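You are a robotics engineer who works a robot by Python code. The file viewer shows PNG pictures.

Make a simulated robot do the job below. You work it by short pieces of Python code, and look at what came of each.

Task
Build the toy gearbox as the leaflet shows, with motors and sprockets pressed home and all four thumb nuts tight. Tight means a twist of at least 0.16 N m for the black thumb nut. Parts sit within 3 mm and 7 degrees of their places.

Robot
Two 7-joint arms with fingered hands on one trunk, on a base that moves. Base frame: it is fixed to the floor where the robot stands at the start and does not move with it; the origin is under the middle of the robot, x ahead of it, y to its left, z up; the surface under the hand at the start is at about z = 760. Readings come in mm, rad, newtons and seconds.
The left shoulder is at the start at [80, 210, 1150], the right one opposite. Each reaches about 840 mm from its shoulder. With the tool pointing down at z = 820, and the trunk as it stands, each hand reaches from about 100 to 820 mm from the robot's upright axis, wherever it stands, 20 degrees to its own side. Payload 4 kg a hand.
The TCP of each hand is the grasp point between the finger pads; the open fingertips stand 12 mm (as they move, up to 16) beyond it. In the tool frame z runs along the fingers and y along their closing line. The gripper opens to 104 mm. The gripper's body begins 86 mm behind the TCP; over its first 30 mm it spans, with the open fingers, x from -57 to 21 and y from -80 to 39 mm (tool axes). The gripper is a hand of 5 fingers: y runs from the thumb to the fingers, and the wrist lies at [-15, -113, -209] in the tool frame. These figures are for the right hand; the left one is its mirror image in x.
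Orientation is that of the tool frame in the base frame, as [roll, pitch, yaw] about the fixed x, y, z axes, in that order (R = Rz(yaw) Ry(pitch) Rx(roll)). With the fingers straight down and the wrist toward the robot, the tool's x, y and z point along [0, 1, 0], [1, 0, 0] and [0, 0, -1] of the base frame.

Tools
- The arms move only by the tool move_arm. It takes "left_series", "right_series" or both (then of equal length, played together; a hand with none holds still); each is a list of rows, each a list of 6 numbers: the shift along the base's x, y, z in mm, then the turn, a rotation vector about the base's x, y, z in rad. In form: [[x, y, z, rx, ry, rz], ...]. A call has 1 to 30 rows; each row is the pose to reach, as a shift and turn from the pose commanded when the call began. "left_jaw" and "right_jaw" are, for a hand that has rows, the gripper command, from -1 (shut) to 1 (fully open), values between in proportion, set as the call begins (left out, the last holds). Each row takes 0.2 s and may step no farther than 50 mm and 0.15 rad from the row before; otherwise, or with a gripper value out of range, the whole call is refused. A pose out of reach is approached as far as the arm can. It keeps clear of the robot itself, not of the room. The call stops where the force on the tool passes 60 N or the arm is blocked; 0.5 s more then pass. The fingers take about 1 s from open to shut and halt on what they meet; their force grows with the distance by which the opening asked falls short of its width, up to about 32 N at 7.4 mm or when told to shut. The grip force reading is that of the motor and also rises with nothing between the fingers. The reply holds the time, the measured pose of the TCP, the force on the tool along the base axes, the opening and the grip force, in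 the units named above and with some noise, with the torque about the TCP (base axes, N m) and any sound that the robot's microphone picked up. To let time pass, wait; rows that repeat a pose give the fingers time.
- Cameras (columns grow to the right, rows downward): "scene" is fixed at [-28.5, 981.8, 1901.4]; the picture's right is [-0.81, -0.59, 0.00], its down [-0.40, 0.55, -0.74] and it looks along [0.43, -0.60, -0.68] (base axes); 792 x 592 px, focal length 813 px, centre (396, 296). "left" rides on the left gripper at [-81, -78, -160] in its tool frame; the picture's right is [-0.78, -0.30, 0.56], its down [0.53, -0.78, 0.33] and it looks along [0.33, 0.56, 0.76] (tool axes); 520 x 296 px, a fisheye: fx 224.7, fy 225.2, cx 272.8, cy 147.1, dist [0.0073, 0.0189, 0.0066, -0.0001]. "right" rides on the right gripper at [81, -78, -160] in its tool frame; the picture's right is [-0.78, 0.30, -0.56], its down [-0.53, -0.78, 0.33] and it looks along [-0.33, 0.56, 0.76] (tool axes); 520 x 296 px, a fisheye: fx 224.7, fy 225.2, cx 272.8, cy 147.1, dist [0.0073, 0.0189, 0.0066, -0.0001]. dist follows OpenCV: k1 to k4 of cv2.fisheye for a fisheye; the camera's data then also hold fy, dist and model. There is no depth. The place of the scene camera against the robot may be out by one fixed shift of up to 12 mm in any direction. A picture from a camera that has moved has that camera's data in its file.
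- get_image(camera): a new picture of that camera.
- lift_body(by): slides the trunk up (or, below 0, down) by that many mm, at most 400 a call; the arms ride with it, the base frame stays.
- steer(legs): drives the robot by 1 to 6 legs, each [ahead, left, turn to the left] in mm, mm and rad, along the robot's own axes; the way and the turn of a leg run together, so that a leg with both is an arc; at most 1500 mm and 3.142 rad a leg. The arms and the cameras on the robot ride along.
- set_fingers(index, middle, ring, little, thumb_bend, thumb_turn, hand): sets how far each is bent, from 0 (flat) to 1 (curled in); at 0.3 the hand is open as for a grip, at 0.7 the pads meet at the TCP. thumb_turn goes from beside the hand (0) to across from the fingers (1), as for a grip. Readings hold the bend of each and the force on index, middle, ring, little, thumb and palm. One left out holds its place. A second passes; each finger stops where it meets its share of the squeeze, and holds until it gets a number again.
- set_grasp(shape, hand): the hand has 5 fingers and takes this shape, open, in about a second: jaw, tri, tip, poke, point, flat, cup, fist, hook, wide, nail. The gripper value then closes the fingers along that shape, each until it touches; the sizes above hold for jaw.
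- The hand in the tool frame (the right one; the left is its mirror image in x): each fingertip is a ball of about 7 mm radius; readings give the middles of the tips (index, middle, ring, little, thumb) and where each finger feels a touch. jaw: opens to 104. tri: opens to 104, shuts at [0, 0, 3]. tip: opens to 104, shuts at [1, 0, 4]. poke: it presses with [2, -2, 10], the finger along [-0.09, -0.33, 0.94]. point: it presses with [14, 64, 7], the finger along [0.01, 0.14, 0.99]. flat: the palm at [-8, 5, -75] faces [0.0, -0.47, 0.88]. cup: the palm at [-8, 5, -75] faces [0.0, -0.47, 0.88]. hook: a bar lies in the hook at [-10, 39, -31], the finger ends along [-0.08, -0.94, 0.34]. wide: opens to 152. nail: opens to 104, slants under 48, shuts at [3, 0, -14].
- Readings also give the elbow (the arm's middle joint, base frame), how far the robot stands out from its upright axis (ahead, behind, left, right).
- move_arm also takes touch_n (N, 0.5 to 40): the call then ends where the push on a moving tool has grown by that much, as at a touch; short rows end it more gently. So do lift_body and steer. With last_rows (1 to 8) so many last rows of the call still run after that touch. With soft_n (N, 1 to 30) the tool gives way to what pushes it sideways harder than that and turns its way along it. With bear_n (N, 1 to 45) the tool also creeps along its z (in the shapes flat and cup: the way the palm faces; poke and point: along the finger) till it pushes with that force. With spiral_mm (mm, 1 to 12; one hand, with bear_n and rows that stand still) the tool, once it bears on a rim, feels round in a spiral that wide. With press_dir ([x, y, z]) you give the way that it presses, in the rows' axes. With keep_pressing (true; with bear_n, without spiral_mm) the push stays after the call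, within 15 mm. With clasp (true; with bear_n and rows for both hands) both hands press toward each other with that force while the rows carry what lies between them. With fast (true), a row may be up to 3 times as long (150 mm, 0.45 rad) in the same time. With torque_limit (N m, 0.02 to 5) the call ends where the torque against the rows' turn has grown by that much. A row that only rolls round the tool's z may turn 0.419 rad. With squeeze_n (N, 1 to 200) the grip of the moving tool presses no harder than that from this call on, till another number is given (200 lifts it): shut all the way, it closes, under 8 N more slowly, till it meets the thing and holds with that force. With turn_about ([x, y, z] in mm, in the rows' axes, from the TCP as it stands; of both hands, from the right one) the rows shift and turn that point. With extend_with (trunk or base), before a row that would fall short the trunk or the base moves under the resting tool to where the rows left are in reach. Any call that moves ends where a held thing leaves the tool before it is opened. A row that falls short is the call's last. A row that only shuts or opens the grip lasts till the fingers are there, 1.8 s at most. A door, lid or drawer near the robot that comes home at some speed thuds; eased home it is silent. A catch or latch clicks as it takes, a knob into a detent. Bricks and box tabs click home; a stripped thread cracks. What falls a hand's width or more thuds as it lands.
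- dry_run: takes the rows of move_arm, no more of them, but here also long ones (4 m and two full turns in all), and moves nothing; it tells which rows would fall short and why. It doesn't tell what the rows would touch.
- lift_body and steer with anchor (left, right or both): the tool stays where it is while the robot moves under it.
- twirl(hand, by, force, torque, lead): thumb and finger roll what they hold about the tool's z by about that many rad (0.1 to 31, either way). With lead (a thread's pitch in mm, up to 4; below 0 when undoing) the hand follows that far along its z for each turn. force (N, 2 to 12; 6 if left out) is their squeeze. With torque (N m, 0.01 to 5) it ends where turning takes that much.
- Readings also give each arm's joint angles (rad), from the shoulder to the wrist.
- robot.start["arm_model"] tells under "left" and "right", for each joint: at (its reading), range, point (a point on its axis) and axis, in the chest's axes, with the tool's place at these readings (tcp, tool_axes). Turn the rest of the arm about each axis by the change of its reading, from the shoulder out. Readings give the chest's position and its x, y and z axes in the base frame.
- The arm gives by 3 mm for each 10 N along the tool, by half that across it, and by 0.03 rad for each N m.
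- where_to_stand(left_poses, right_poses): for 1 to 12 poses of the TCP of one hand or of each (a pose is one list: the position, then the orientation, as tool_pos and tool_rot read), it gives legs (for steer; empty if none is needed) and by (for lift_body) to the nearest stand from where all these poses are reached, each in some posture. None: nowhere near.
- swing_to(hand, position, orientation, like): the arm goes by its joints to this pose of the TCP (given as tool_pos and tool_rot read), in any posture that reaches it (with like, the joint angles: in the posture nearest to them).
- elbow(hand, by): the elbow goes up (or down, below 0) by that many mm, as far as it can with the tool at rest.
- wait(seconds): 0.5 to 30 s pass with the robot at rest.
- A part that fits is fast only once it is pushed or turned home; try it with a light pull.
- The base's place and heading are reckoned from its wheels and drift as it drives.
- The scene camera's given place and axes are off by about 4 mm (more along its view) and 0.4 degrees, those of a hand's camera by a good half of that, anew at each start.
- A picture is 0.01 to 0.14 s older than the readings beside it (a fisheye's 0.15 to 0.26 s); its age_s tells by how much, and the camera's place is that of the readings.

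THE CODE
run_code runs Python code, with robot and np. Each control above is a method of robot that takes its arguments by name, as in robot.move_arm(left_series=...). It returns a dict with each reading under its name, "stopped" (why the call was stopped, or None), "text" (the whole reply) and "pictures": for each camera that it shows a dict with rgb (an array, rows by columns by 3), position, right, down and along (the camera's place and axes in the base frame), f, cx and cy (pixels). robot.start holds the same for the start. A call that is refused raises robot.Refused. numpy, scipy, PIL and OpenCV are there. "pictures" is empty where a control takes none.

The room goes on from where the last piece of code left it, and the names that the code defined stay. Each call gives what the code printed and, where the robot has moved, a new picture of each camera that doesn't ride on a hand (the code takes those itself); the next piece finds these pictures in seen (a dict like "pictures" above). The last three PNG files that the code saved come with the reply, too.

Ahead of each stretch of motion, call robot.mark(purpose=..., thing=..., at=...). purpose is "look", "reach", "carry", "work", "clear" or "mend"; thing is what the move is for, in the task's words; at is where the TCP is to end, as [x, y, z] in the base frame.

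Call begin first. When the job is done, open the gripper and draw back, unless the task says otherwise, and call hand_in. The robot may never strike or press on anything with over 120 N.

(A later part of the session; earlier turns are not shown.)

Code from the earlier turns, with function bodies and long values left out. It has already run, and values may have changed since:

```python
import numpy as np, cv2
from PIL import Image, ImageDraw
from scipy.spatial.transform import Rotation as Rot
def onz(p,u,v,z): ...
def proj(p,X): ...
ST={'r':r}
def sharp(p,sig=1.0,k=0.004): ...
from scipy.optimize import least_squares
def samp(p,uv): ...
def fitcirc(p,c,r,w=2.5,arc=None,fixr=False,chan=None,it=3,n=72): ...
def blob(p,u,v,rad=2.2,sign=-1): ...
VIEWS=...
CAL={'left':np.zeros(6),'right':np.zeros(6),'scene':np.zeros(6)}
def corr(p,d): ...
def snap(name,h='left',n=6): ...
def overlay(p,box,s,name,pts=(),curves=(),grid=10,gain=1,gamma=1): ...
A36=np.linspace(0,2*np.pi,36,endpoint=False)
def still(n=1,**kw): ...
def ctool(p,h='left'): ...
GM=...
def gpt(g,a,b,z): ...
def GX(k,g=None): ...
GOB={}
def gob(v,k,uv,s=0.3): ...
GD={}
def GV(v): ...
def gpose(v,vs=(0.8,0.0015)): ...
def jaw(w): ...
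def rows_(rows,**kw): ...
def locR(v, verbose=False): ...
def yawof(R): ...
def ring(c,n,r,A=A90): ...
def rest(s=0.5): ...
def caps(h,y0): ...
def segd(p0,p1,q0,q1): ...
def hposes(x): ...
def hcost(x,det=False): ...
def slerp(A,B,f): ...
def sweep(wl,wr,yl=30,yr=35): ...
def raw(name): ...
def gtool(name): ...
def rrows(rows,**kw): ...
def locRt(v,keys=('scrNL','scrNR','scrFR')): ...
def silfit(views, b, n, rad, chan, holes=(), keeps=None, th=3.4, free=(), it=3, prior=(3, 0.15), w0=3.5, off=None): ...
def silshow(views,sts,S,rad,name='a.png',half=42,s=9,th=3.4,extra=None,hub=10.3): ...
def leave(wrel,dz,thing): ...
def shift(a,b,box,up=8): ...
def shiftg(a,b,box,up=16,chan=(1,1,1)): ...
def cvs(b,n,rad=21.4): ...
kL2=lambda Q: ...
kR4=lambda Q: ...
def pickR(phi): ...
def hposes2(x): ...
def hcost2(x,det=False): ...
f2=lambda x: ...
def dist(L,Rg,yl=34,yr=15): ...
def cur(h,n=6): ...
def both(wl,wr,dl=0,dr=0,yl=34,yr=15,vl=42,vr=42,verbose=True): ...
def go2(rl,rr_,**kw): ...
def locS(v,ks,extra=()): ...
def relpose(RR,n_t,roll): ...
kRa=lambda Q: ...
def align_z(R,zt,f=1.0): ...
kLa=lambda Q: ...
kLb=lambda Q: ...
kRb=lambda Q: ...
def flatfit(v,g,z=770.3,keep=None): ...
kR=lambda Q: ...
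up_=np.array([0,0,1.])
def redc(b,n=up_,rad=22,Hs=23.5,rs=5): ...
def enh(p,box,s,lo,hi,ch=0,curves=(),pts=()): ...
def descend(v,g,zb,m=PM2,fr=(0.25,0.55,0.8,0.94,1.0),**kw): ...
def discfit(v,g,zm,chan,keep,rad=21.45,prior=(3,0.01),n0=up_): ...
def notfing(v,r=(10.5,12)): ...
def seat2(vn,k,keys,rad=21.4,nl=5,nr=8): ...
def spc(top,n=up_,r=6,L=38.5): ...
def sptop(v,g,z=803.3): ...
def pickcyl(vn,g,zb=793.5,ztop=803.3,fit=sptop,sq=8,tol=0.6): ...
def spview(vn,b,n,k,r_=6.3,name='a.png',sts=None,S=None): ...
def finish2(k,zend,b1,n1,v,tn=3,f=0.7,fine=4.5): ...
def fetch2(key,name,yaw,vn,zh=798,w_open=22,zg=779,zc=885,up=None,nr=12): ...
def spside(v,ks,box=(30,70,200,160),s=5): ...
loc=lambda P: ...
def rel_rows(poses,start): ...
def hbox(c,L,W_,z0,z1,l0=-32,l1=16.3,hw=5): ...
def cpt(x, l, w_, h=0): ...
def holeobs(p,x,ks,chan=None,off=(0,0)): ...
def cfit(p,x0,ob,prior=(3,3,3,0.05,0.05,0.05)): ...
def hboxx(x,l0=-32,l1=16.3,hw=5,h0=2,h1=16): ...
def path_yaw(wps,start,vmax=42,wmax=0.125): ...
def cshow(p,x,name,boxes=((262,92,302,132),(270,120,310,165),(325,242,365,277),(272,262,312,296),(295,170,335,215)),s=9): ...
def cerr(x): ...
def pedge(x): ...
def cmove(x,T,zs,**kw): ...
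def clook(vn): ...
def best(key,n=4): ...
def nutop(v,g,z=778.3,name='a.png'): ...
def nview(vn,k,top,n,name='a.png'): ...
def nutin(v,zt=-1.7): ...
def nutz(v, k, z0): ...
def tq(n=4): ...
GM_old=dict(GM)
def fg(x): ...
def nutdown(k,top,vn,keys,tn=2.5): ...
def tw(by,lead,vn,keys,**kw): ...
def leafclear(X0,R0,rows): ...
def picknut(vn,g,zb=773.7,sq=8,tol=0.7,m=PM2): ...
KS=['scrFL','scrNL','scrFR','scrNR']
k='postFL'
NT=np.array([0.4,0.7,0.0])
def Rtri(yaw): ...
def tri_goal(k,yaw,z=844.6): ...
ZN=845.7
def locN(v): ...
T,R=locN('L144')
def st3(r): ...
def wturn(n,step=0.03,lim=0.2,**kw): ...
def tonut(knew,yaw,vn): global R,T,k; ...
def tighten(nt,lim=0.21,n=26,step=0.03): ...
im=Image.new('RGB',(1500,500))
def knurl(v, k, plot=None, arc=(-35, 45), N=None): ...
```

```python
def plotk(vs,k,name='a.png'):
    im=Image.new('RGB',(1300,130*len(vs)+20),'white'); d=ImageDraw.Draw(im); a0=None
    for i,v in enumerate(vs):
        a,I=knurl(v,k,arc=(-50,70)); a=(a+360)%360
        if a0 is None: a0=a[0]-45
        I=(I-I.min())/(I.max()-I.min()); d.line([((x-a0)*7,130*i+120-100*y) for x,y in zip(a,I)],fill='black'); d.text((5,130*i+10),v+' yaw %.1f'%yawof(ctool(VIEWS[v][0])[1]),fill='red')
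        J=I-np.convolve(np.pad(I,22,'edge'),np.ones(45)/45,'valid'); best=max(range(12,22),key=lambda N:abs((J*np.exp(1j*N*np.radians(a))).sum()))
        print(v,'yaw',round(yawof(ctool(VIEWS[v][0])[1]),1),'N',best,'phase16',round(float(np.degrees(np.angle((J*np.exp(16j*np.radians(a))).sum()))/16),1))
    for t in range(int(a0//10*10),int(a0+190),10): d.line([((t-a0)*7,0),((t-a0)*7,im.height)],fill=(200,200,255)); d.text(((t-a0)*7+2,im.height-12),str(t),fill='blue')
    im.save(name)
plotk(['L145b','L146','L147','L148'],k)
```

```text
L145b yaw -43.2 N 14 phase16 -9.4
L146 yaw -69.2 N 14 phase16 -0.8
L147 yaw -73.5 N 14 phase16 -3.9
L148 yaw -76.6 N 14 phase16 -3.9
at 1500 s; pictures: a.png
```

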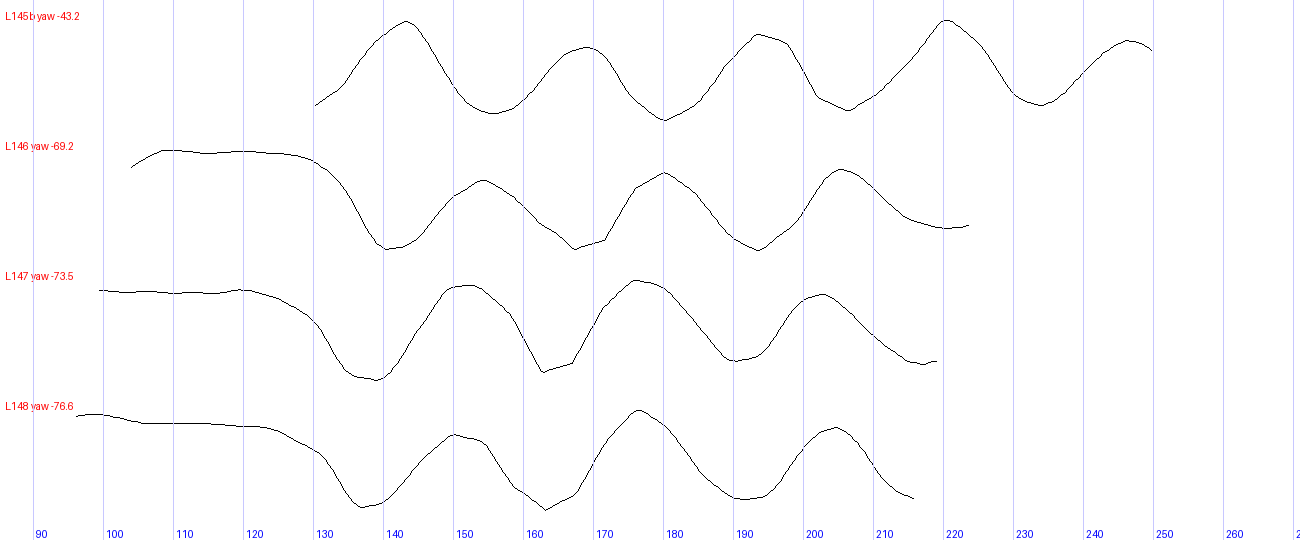

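```python
r=still(2,squeeze_n=26); st3(r); ff=r['left_finger forces']
if ff[0]>8 and ff[1]>8 and ff[4]>18:
    r=wturn(5,step=0.025,lim=0.16); t1=tq(4); snap('L149',n=4); plotk(['L145b','L146','L148','L149'],k)
```

```text
None [430.9, -377.5, 843.4] F [1.8, 0.2, -0.1] Tz 0.12 ff [17.6, 17.0, 0.0, 0.0, 23.9, 0.1] tips [[-9.7, 14.6, 4.1], [8.0, 13.4, 3.8], [-0.5, -14.1, 2.4]] ['left_touch: [[-7.2, 11.8, 2.6], [6.5, 10.4, 3.4], -, -, [0.2, -10.4, 3.6]]']
None [432.5, -376.5, 844.6] F [2.8, -1.6, 0.1] Tz 0.22 ff [18.1, 17.9, 0.0, 0.0, 25.4, 0.0] tips [[-8.3, 14.7, 3.6], [7.8, 12.0, 3.2], [-2.4, -13.1, 2.7]] ['left_touch: [[-6.3, 13.6, 3.1], [6.3, 9.8, 2.7], -, -, [-2.9, -11.1, 3.0]]']
turned -0.121 []
torque [ 0.012 -0.005  0.215] [0.21 0.25 0.21 0.19] force [ 1.96 -0.72 -0.28] fingers [15.1, 16.4, 0.0, 0.0, 24.3, 0.1] tips [[-8.3, 14.7, 3.6], [0.2, -13.5, 3.3]] ['left_touch: [[-6.7, 12.0, 4.4], [6.9, 10.0, 3.6], -, -, [-0.3, -11.0, 2.8]]']
L145b yaw -43.2 N 14 phase16 -9.4
L146 yaw -69.2 N 14 phase16 -0.8
L148 yaw -76.6 N 14 phase16 -3.9
L149 yaw -83.5 N 14 phase16 -8.7
at 1509 s; pictures: scene, a.png
```

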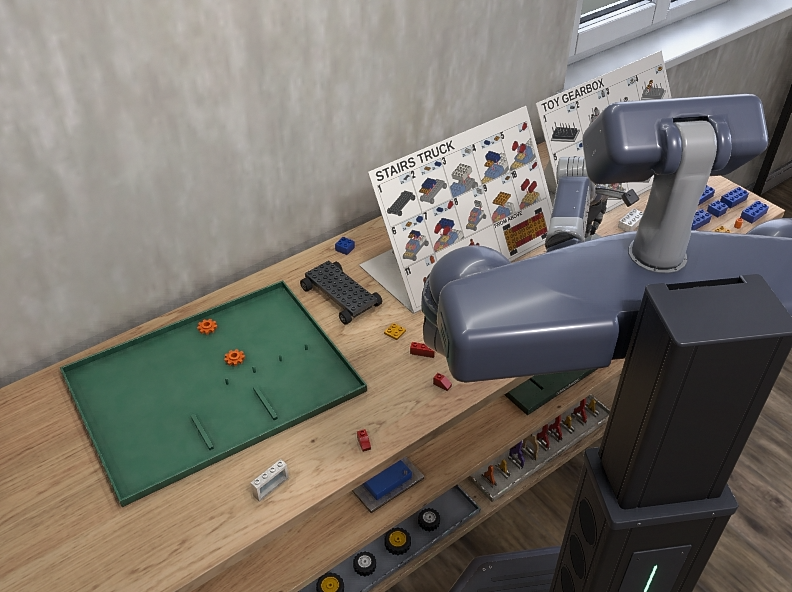

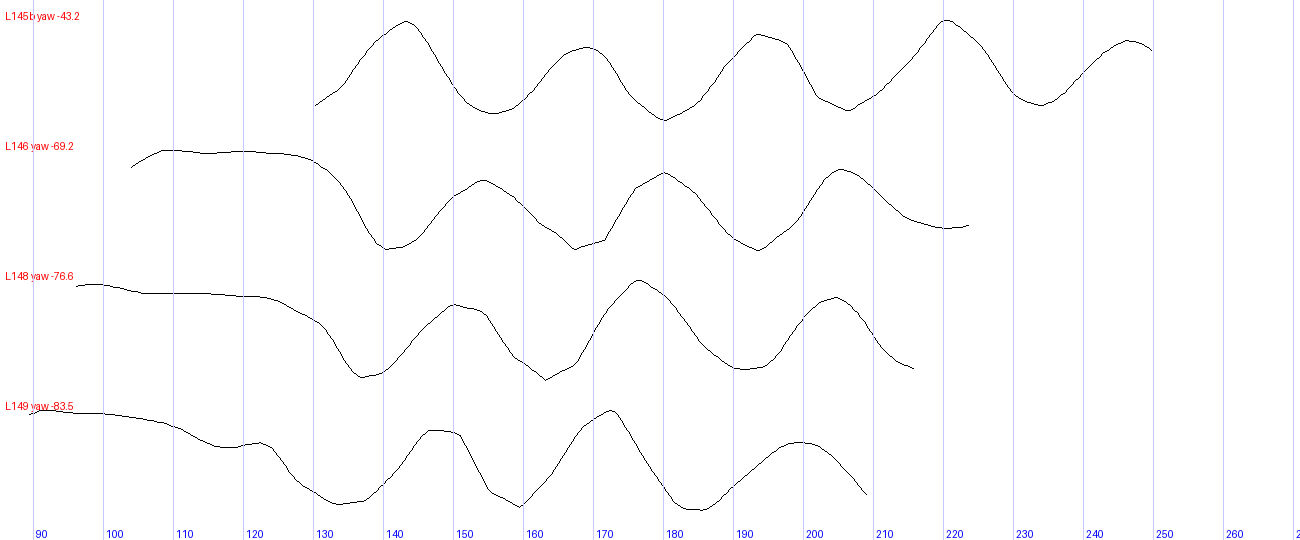

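```python
nt=tonut('postNR',-44,'150')
```

```text
[[0.0, 0.0, 0.0], [0.0, 0.0, 0.0], [0.0, 0.0, 6.0], [-0.3, 0.1, 18.8], [-8.5, 2.0, 25.3], [-16.7, 4.0, 27.3]]
L150 delta [-0.05  1.64 -0.09] {'postNR': [0.0, 0.1], 'scrNR': [-0.0, -0.0]}
corr [ -0.78  -0.91 -18.45] [0.002 0.004 0.008]
None
L150b delta [-0.12  1.19  0.11] {'postNR': [0.0, 0.1], 'scrNR': [-0.0, -0.0]}
[ 379.532 -364.525  845.993] axis in tool [0.78 1.05 3.34] [0.15, 0.15, -0.03] [271.7, 29.8, 1010.3]
at 1520 s; pictures: scene, a.png
```

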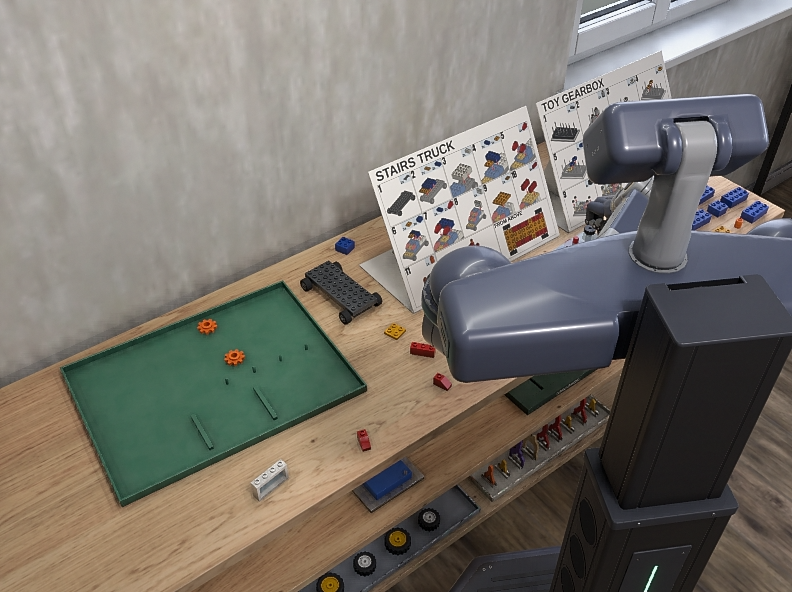

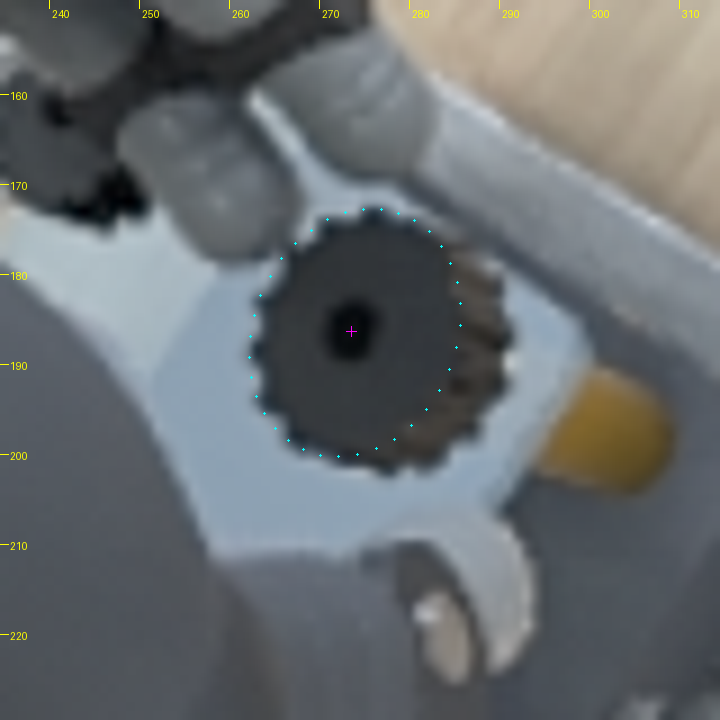

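```python
def tighten(nt,lim=0.23,n=30,step=0.028,sq=24):
    robot.mark(purpose='work',thing='thumb nut',at=[round(float(GX(k)[0])),round(float(GX(k)[1])),845])
    d=R@np.array([nt[0]-NT[0],nt[1]-NT[1],0]); d[2]=float(np.clip(844.9-T[2],-1.3,0.6))
    if np.linalg.norm(d)>0.7: rows_([d]); d=d*0
    r=rows_([d,d],left_jaw=-1,squeeze_n=7); st3(r); ff=r['left_finger forces']
    if not(ff[0]>1.2 and ff[1]>1.2 and ff[4]>4): print('BAD GRIP'); return
    r=still(2,squeeze_n=sq); t0=tq(1); ff=ST['r']['left_finger forces']
    if not(ff[0]>6 and ff[1]>6 and ff[4]>15): print('BAD GRIP 2'); return
    r=wturn(n,step=step,lim=lim); t1=tq(4); return t1
tighten(nt); snap('L151',n=4); plotk(['L150b','L151'],k)
```

```text
None [380.9, -364.9, 843.8] F [1.1, -1.2, 0.5] Tz -0.02 ff [2.9, 1.4, 0.0, 0.0, 2.8, 0.0] tips [[-9.4, 15.3, 4.5], [8.9, 15.3, 3.3], [0.2, -15.9, 1.6]] ['left_touch: [[-6.7, 11.6, 4.1], [6.5, 11.2, 3.6], -, -, [-1.2, -11.2, 3.0]]']
BAD GRIP
L150b yaw -43.8 N 14 phase16 -9.5
L151 yaw -43.9 N 14 phase16 -6.8
at 1524 s; pictures: scene, a.png
```

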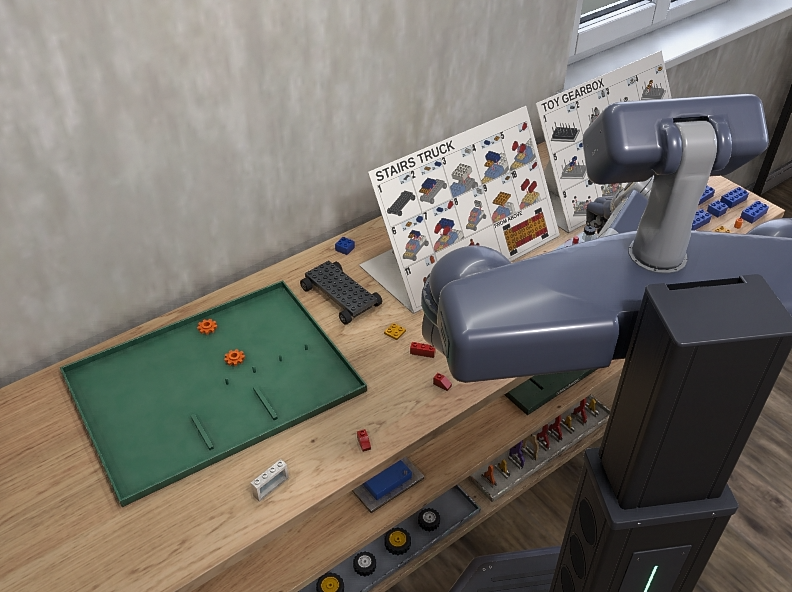

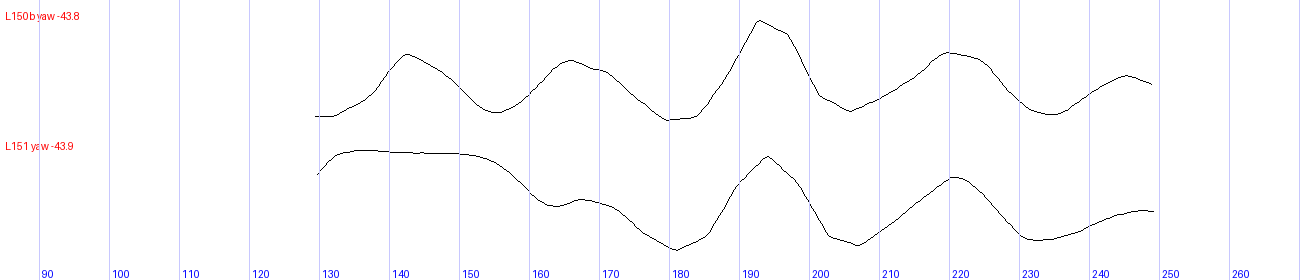

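```python
r=still(2,squeeze_n=24); st3(r); t0=tq(1); ff=ST['r']['left_finger forces']
if ff[0]>6 and ff[1]>6 and ff[4]>15:
    r=wturn(30,step=0.028,lim=0.23); t1=tq(4); snap('L152',n=4); plotk(['L151','L152'],k)
```

```text
None [381.9, -365.1, 844.9] F [2.0, 1.8, 0.9] Tz 0.0 ff [8.9, 7.7, 0.0, 0.1, 12.0, 0.0] tips [[-9.5, 11.5, 4.4], [10.3, 8.9, 2.1], [1.2, -11.9, 0.7]] ['left_touch: [[-9.3, 12.3, 3.8], [7.9, 8.8, 3.0], -, -, [1.9, -10.3, 1.9]]']
torque [-0.03  0.01  0.  ] [0.] force [0.81 3.63 0.3 ] fingers [13.6, 11.2, 0.0, 0.1, 19.3, 0.0] tips [[-7.6, 12.9, 5.6], [2.6, -10.4, 1.7]] ['left_touch: [[-7.9, 12.3, 4.5], [9.6, 7.9, 2.9], -, -, [1.6, -9.8, 1.9]]']
stopped in row 14 (left hand): the held thing left the tool; the commanded pose is now the measured one [381.0, -369.0, 846.4] F [1.0, -5.7, -1.1] Tz 0.02 ff [8.4, 0.0, 0.1, 0.0, 0.0, 0.0] tips [[-5.8, 0.6, 3.4], [10.6, 5.8, 2.8], [4.6, 3.4, -1.2]] ['left_touch: [[-5.8, -1.0, 2.6], -, -, -, -]']
turned -0.334 []
torque [-0.008 -0.048  0.02 ] [0.02 0.   0.01 0.05] force [ 1.98 -5.93 -1.55] fingers [9.4, 0.0, 0.1, 0.0, 0.0, 0.1] tips [[-8.0, 0.8, 2.8], [4.6, 3.4, -1.2]] ['left_touch: [[-6.5, -0.9, 2.8], -, -, -, -]']
L151 yaw -43.9 N 14 phase16 -6.8
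L152 yaw -63.1 N 12 phase16 -10.5
at 1535 s; pictures: scene, a.png
```

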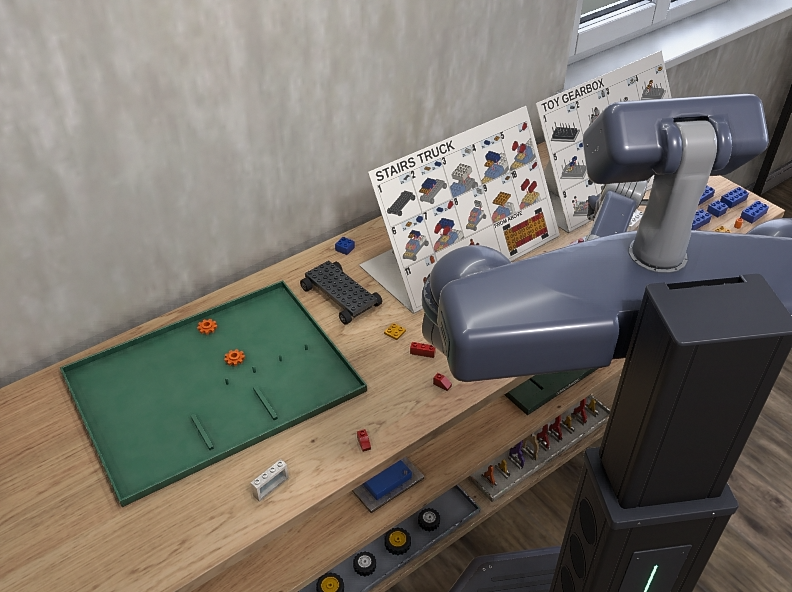

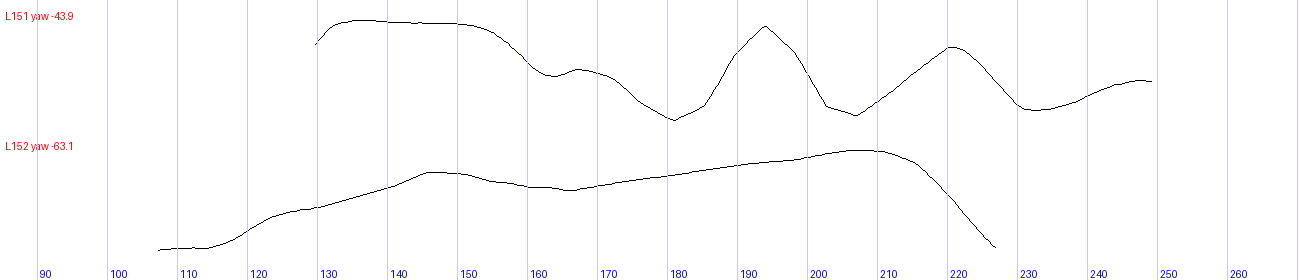

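```python
snap('R152','right',10); locR('R152',True); T,R=locN('L152') if False else ctool(L152); print(T,ST['r']['left_fingertips'],R.T@(np.r_[GX(k)[:2],ZN]-T))
P=T+np.array(ST['r']['left_fingertips'])@R.T; print((P[[0,1,4]]-np.r_[GX(k)[:2],ZN]).round(1))
overlay(raw('L152'),(235,140,325,230),9,'a.png',curves=[ring(np.r_[GX(k)[:2],ZN],up_,12,A36)],pts=list(P[[0,1,4]])+[GX('scrNR')],gamma=0.7)
overlay(sharp(GV('R152'),1.0,0.015),(130,50,220,170),8,'b.png',curves=[ring(np.r_[GX(k)[:2],ZN],up_,12,A36)],pts=list(P[[0,1,4]])+[GX('scrNR')],gamma=0.7)
```

```text
R152 [-2.    0.75] [1.125 7.   ]
[ 381.46  -369.569  847.053] [[-8.0, 0.8, 2.8], [10.6, 5.8, 2.8], [24.7, -4.3, -66.6], [37.3, -4.8, -71.2], [4.6, 3.4, -1.2]] [ 1.692 -4.57   1.112]
[[-6.2 -9.3 -1.4]
 [12.7 -5.3 -1.2]
 [ 6.2 -5.7  2.7]]
at 1540 s; pictures: a.png, b.png
```

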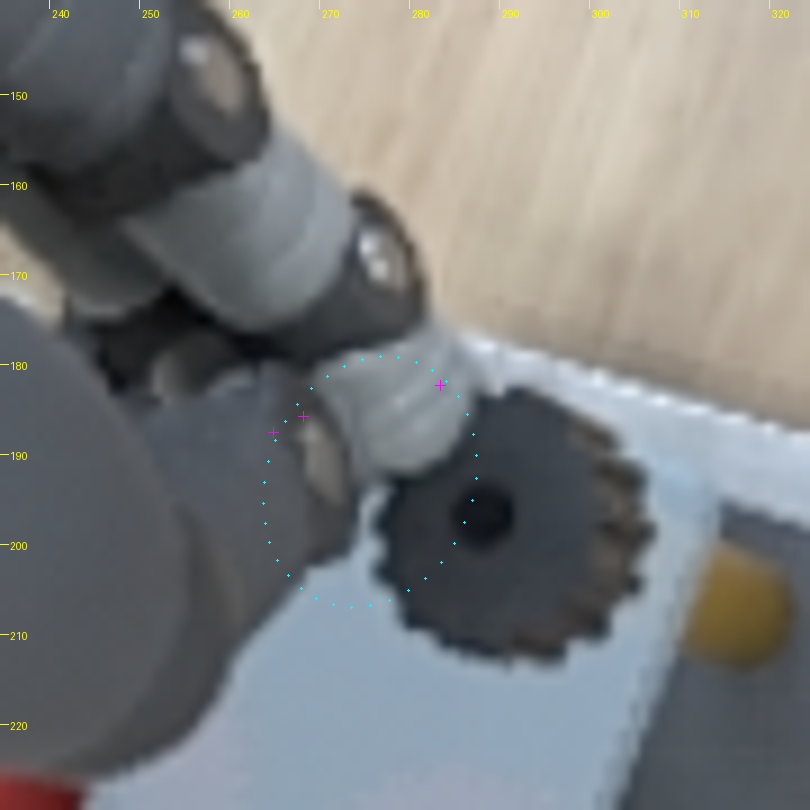

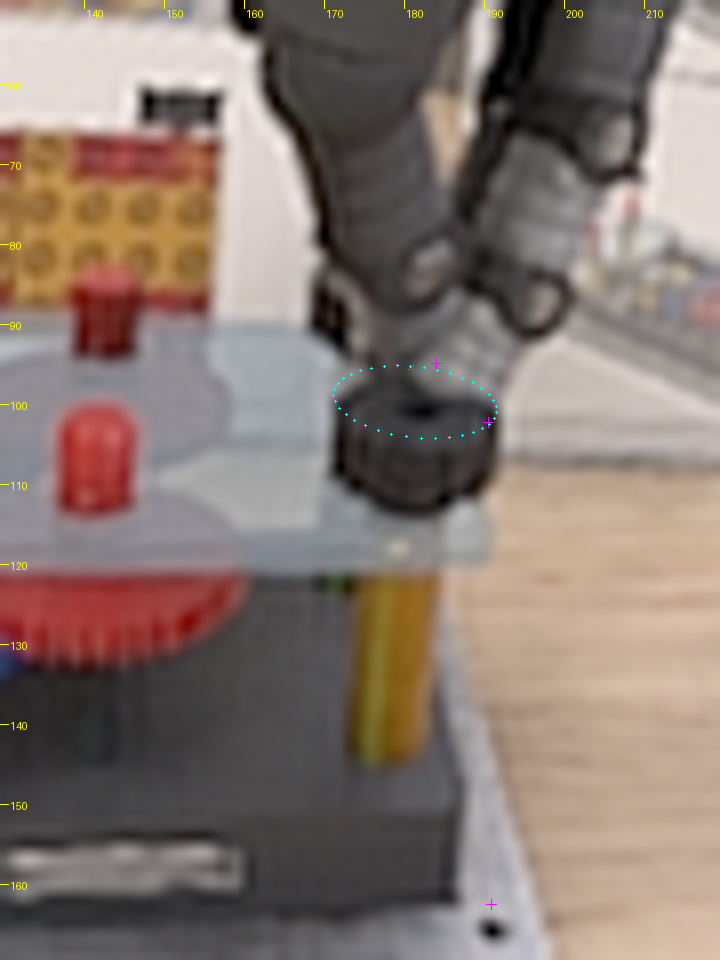

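```python
robot.mark(purpose='mend',thing='thumb nut',at=[383,-373,866])
X0=np.array(ST['r']['left_tool_pos'])
for it in range(4):
    X=np.array(ST['r']['left_tool_pos']); need=866-X[2]
    if need<2.5: break
    zs=[z for z in (1.5,5,11) if z<need-2]+[need]; sh=np.array([1.5,-4.0]) if it==0 else np.zeros(2)
    r=rows_([[sh[0]*min(1,(i+1)/2),sh[1]*min(1,(i+1)/2),z] for i,z in enumerate(zs)],squeeze_n=5); st3(r)
r=still(2,left_jaw=jaw(32)); r=rest(); st3(r)
snap('L153',n=8); snap('R153','right',12)
overlay(raw('L153'),(230,100,400,280),5,'a.png',pts=[GX(s) for s in KS],gamma=0.7)
overlay(sharp(raw('R153'),1.0,0.015),(15,65,215,190),6,'b.png',pts=[GX(s) for s in KS],gamma=0.7)
```

```text
None [385.4, -372.1, 867.0] F [0.0, -0.6, -0.4] Tz 0.02 ff [0.1, 0.0, 0.0, 0.0, 0.1, 0.0] tips [[-8.4, -1.2, 3.0], [8.1, 5.3, 4.1], [0.8, 0.8, 0.5]] []
None [385.7, -372.2, 866.8] F [-0.3, -0.9, -0.2] Tz 0.02 ff [0.0, 0.1, 0.0, 0.0, 0.1, 0.1] tips [[-9.5, 23.1, 4.2], [9.1, 23.1, 3.8], [0.4, -23.8, 2.9]] []
at 1550 s; pictures: scene, a.png, b.png
```

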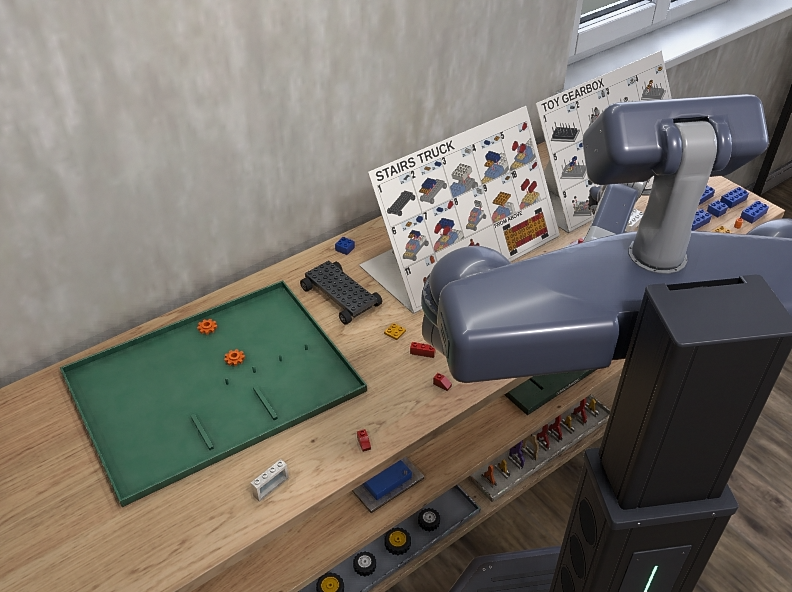

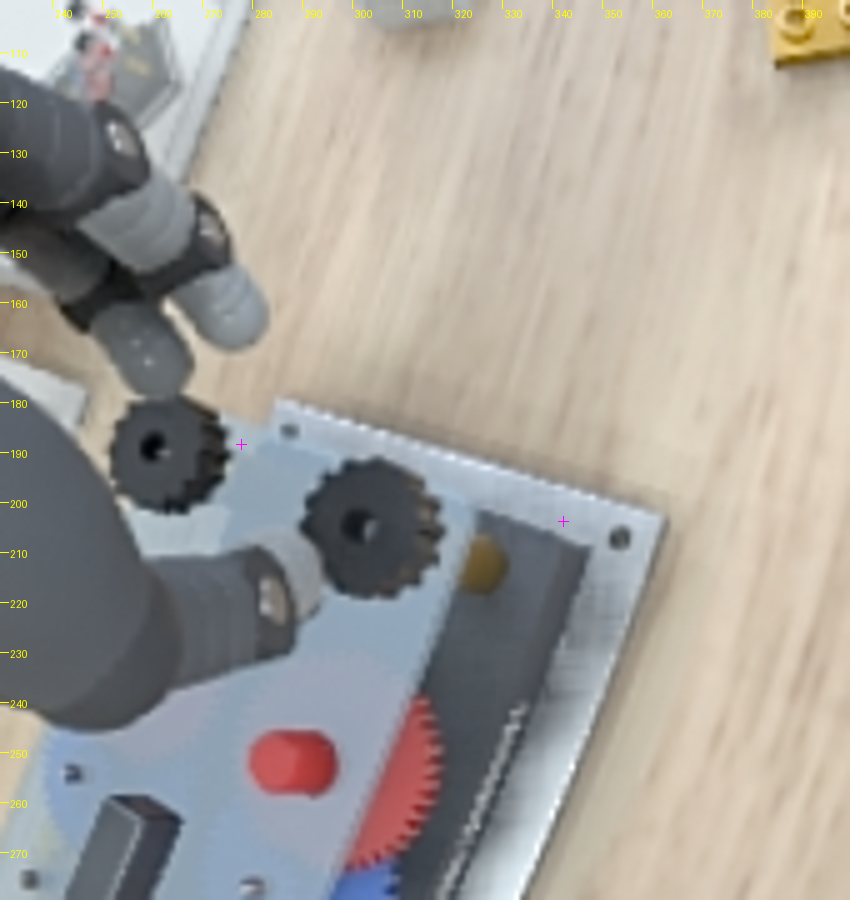

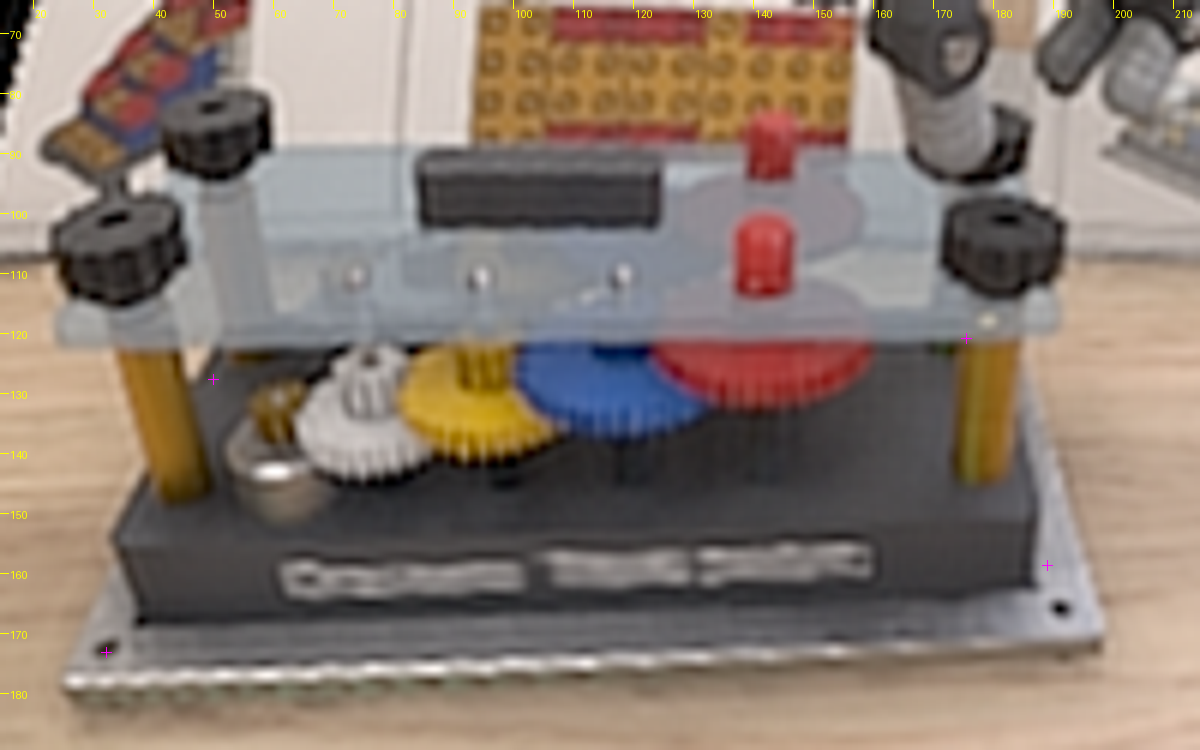

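```python
def scenery_shift(a,b,box=(92,20,160,80)):
    A=a['rgb'].mean(-1).astype(np.float32); B=b['rgb'].mean(-1).astype(np.float32); x0,y0,x1,y1=box
    T_=cv2.resize(A[y0:y1,x0:x1],None,fx=8,fy=8,interpolation=cv2.INTER_CUBIC); S_=cv2.resize(B[y0-4:y1+4,x0-4:x1+4],None,fx=8,fy=8,interpolation=cv2.INTER_CUBIC)
    m=cv2.matchTemplate(S_,T_,cv2.TM_CCOEFF_NORMED); j,i=np.unravel_index(m.argmax(),m.shape); return np.array([i/8-4,j/8-4]),m.max()
sh,mm=scenery_shift(VIEWS['R128'][0],R153,(230,20,320,95)); print(sh,mm)
p=raw('L153'); LO={}
for s,uv in {'postFR':(260,188.7),'postNR':(301,204.6),'scrFR':(287.5,185.7),'scrNR':(353.5,206.8)}.items():
    z=ZN if s[0]=='p' else GM['zs']; b=blob(p,*uv,3.6 if s[0]=='p' else 2.8); c,rr,e=fitcirc(p,onz(p,*b,z),3.0,w=1.6,chan=(-1,-1,-1)); LO[s]=proj(p,c); print(s,(c-GX(s))[:2].round(2),round(rr,2),round(e,2))
pr=raw('R153'); RO={s:np.array(blob(pr,*uv,2.6)) for s,uv in (('scrNL',(32,172.3)),('scrNR',(191,165.7)))}; qr=GV('R128')
def XX(s,g): X=GX(s,g); return np.r_[X[:2],ZN] if s[0]=='p' else X
def fg(x):
    g=dict(GM); g.update(x=x[0],y=x[1],yaw=x[2]); pl=corr(VIEWS['L153'][0],CAL['left']+np.r_[x[3:6],0,0,0])
    return np.concatenate([(proj(pl,XX(s,g))-uv)/0.25 for s,uv in LO.items()]+[(proj(qr,XX(s,g))+sh-uv)/0.35 for s,uv in RO.items()]+[x[3:6]/0.9])
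o=least_squares(fg,[GM['x']-6,GM['y'],GM['yaw']-3,0,0,0]); print(o.x.round(2),(o.x[:3]-[GM['x'],GM['y'],GM['yaw']]).round(2),o.fun.round(1))
GM.update(x=o.x[0],y=o.x[1],yaw=o.x[2]); G0=np.array([GM['x'],GM['y'],0]); aG=gpt(GM,1,0,0)-G0; bG=gpt(GM,0,1,0)-G0
print('total',np.round([GM['x']-GM_old['x'],GM['y']-GM_old['y'],GM['yaw']-GM_old['yaw']],1))
GOB['R153']={}; [gob('R153',s,uv,0.15) for s,uv in RO.items()]; GD['R153']=GD['R128'].copy(); gpose('R153')
R3=VIEWS['R153'][0]; VIEWS['R3']=VIEWS['R153']; GOB['R3']=GOB['R153']; GD['R3']=GD['R153']
T,R=locN('L153'); print(T)
overlay(sharp(GV('R153'),1.0,0.015),(15,65,215,190),6,'b.png',pts=[GX(s) for s in KS]+[np.r_[GX(s)[:2],843.6] for s in ('pinrF','pinrN')]+[XX(s,GM) for s in ('postFL','postFR','postNL','postNR')],gamma=0.7)
```

```text
[0. 0.] 0.9999019
postFR [-13.26  -1.25] 3.01 0.1
postNR [-12.04   2.44] 2.68 0.14
scrFR [-15.31  -3.16] 2.32 0.39
scrNR [-13.68   4.37] 2.68 0.12
[ 416.31 -288.79  -17.91    1.32    1.67   -0.27] [-8.39  0.5  -4.43] [-0.2 -0.6  1.6 -0.1 -0.9  1.3 -0.7  0.2  0.6 -0.6 -0.  -0.1  1.5  1.9 -0.3]
total [-9.7  8.5 -4.1]
L153 delta [1.56 1.66 0.22] {'postNR': [0.2, -0.0], 'scrNR': [-0.2, 0.0]}
[ 382.47  -372.106  865.373]
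at 1550 s; pictures: b.png
```

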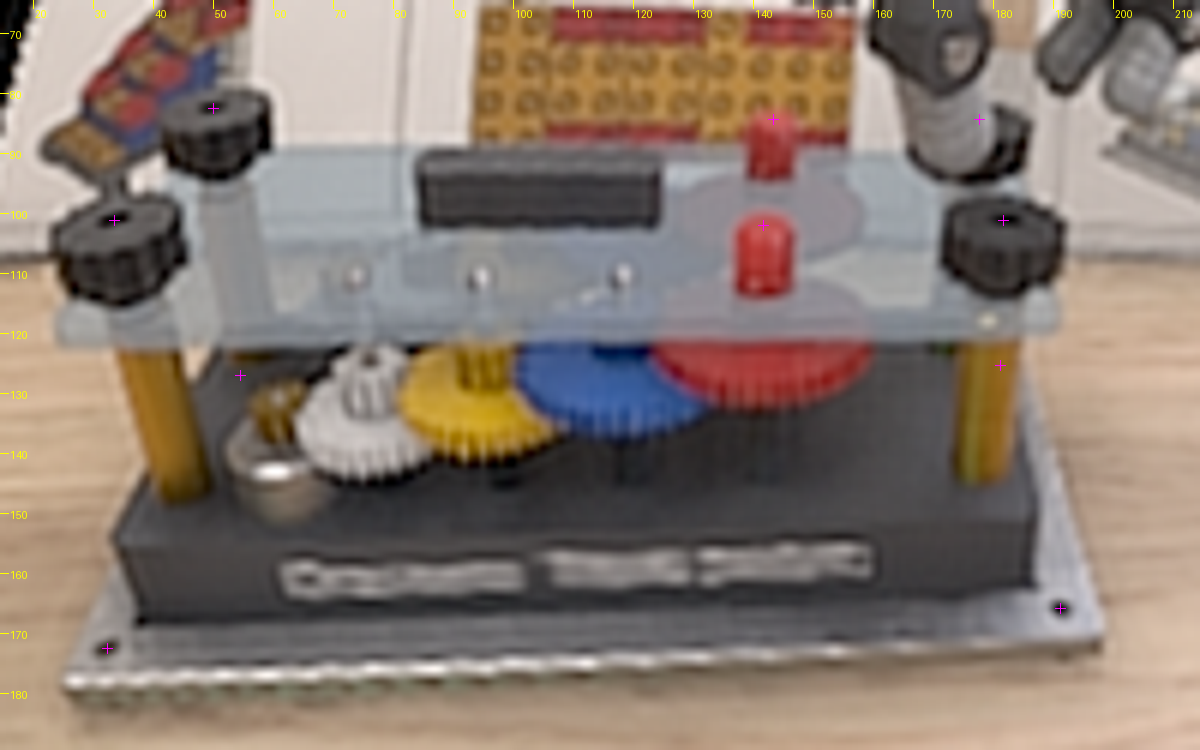

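```python
robot.mark(purpose='reach',thing='thumb nut',at=[round(float(GX(k)[0])),round(float(GX(k)[1])),844])
Te,Re=tri_goal(k,-50,843.7); d=Te-T; rv=Rot.from_matrix(Re@R.T).as_rotvec(); print(d.round(1),rv.round(3))
rows=[np.r_[d[0]*a,d[1]*a,d[2]*b,rv*a] for a,b in ((0.4,0.05),(0.85,0.12),(1,0.25))]; r=rows_(rows); r=rest()
snap('L154',n=4); T,R=locN('L154'); d=Te-T; print(d.round(2))
r=rows_([np.r_[d[0]*min(1,3*f),d[1]*min(1,3*f),d[2]*f] for f in (0.25,0.55,0.78,0.9,0.96,1)],touch_n=2.5); print(r['stopped']); r=rest(); st3(r)
def axcheck(vn):
    global T,R
    snap('L'+vn,n=4); snap('R'+vn,'right',8); locR('R'+vn); T,R=locN('L'+vn); nt=R.T@(np.r_[GX(k)[:2],T[2]-3.3]-T); print(T,'axis in tool',nt.round(2),ST['r']['left_mean force'])
    P=T+np.array(ST['r']['left_fingertips'])@R.T; ims=[]
    for p,s,h in ((GV('L'+vn),9,40),(sharp(GV('R'+vn),1.0,0.015),15,24)):
        c=np.r_[GX(k)[:2],ZN]; u,v=np.round(proj(p,c-[0,0,4])).astype(int); ims.append(overlay(p,(u-h,v-h,u+h,v+h),s,None,curves=[ring(c,up_,12,A36),ring(c-[0,0,10],up_,12,A36)],pts=list(P[[0,1,4]])+[P[4]-[0,0,8.6]],gamma=0.7))
    im=Image.new('RGB',(1440,720)); im.paste(ims[0],(0,0)); im.paste(ims[1],(720,0)); im.save('a.png'); print('ball heights',P[[0,1,4],2].round(1)); return nt
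nt=axcheck('155')
```

```text
[-16.5  11.8 -21.7] [ 0.006 -0.     0.228]
L154 delta [0.58 0.13 0.2 ] {'postNR': [0.1, -0.0], 'scrNR': [-0.1, 0.0]}
[  0.91  -0.49 -17.24]
None
None [366.8, -359.9, 843.6] F [0.0, 0.2, -0.3] Tz 0.03 ff [0.0, 0.1, 0.0, 0.1, 0.0, 0.0] tips [[-9.5, 23.1, 4.2], [9.1, 23.1, 3.8], [0.4, -23.8, 2.9]] []
L155 delta [ 0.25 -0.8   0.1 ] {'postNR': [0.0, -0.1], 'scrNR': [-0.0, 0.1]}
[ 366.254 -360.275  843.398] axis in tool [0.18 0.53 3.33] [0.18, 0.22, -0.53]
ball heights [840.2 840.7 839.4]
at 1560 s; pictures: scene, a.png
```

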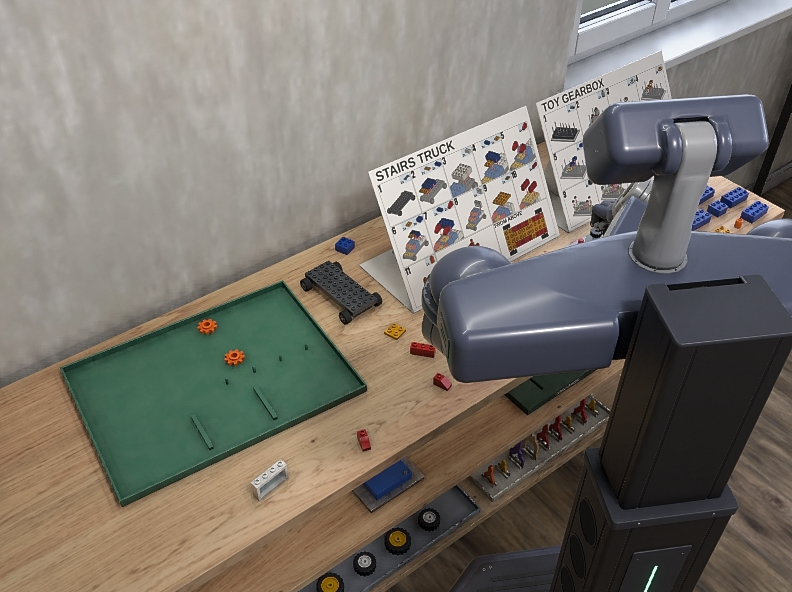

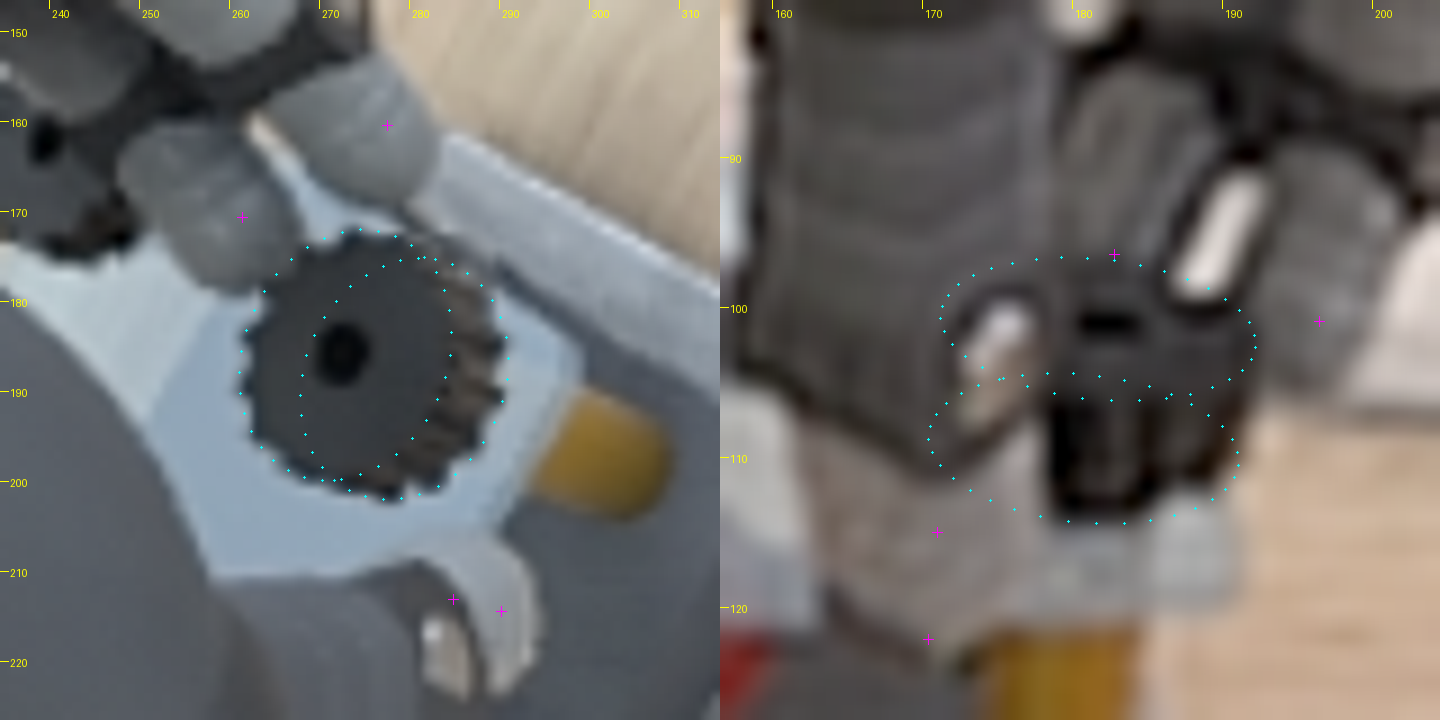

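```python
def circR(r):
    P=np.array(r['left_fingertips'])[[0,1,4]][:,:2]; A=2*(P[1:]-P[0]); b=(P[1:]**2).sum(1)-(P[0]**2).sum(); c=np.linalg.solve(A,b); return c.round(1),round(float(np.linalg.norm(P[0]-c)),1)
def grip3(sq=18):
    robot.mark(purpose='work',thing='thumb nut',at=[round(float(GX(k)[0])),round(float(GX(k)[1])),844])
    r=still(2,left_jaw=-1,squeeze_n=7); r=rest(); st3(r); print(circR(r)); ff=r['left_finger forces']
    if not(ff[0]>2 and ff[1]>2 and ff[4]>5): print('BAD GRIP'); return False
    r=still(2,squeeze_n=sq); r=rest(); st3(r); c,rr=circR(r); print(c,rr); ff=r['left_finger forces']
    return ff[0]>0.3*sq and ff[1]>0.3*sq and ff[4]>0.8*sq and rr>14.8
ok=grip3(18); print(ok)
```

```text
None [367.6, -360.1, 843.8] F [-0.1, -1.1, 0.4] Tz -0.04 ff [3.3, 0.5, 0.0, 0.1, 3.3, 0.1] tips [[-9.4, 12.2, 5.2], [9.4, 13.6, 2.9], [0.1, -12.7, 2.3]] ['left_touch: [[-7.8, 12.0, 5.1], [7.5, 11.7, 2.5], -, -, [-0.4, -10.4, 3.9]]']
(array([0.8, 1.8]), 14.6)
BAD GRIP
False
at 1562 s; pictures: scene
```

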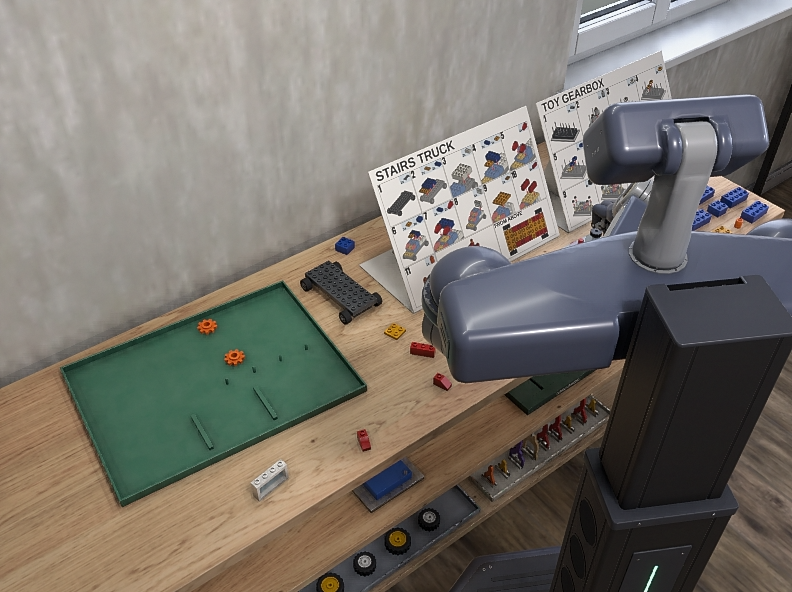

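```python
nt=axcheck('156'); r=rest(); st3(r); print(circR(r)); print(r['text'])
im=Image.new('RGB',(1500,500))
for i,v in enumerate(('L146','L151','L156')): im.paste(overlay(raw(v),(247,155,307,215),8,None,gamma=0.6),(500*i,0))
im.save('b.png')
```

```text
L156 delta [ 0.45 -0.07  0.03] {'postNR': [0.0, -0.0], 'scrNR': [-0.0, 0.0]}
[ 366.214 -360.262  843.622] axis in tool [0.2  0.57 3.33] [-1.33, -0.02, 1.92]
ball heights [838.9 841.4 840.8]
None [367.8, -360.2, 843.4] F [-1.5, -1.4, 0.8] Tz -0.01 ff [4.1, 0.8, 0.0, 0.1, 3.5, 0.0] tips [[-9.0, 13.4, 3.8], [9.4, 13.6, 2.9], [0.3, -12.5, 2.0]] ['left_touch: [[-8.4, 11.2, 3.5], [7.7, 10.1, 2.5], -, -, [0.1, -10.0, 2.9]]']
(array([0.3, 2.1]), 14.6)
time: 1568.4
left_tool_pos: [367.8, -360.2, 843.4]
left_tool_rot: [3.096, -0.004, 0.693]
left_force: [-1.5, -1.4, 0.8]
left_mean force: [-0.48, -0.43, 1.26]
left_wrist_torque: [-0.02, 0.02, -0.01]
left_gripper_width: 12.8
left_grip_force: 4.7
left_shape: tri
left_bend: [0.65, 0.66, 1.0, 1.0, 0.65, 1.0]
left_finger forces: [4.1, 0.8, 0.0, 0.1, 3.5, 0.0]
left_fingertips: [[-9.0, 13.4, 3.8], [9.4, 13.6, 2.9], [25.0, -5.0, -64.2], [36.0, -7.0, -68.1], [0.3, -12.5, 2.0]]
left_touch: [[-8.4, 11.2, 3.5], [7.7, 10.1, 2.5], -, -, [0.1, -10.0, 2.9]]
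left_joint angles: [-1.018, 1.131, 0.597, 0.644, -0.949, -1.114, 0.668]
left_elbow: [258.3, 38.8, 1002.4]
right_tool_pos: [235.5, -381.0, 827.9]
right_tool_rot: [2.671, -0.372, 0.773]
right_force: [-0.1, -0.2, 0.2]
right_mean force: [-0.45, 0.11, -0.01]
right_wrist_torque: [-0.01, -0.01, 0.01]
right_gripper_width: 96.8
right_grip_force: 0.1
right_shape: tip
right_bend: [0.31, 0.93, 0.95, 0.96, 0.34, 0.97]
right_finger forces: [0.0, 0.0, 0.0, 0.0, 0.0, 0.0]
right_fingertips: [[0.5, 56.8, 3.6], [-8.6, -4.4, -49.0], [-24.4, -7.4, -55.4], [-36.2, -7.7, -62.8], [-0.3, -59.6, 1.8]]
right_joint angles: [0.295, 0.08, 0.431, 1.798, 0.881, -1.145, -0.572]
right_elbow: [44.3, 1.5, 842.7]
trunk travel left (down, up): [-517.0, 323.0]
robot x, y, heading: [132.1, 202.9, -0.802]
stands out: [624.0, 270.0, 297.0, 448.0]
chest position: [131.5, 201.7, 1143.0]
chest axes: [[0.6957, -0.7183, -0.0018], [0.7183, 0.6957, 0.0015], [0.0002, -0.0023, 1.0]]
at 1569 s; pictures: scene, a.png, b.png
```

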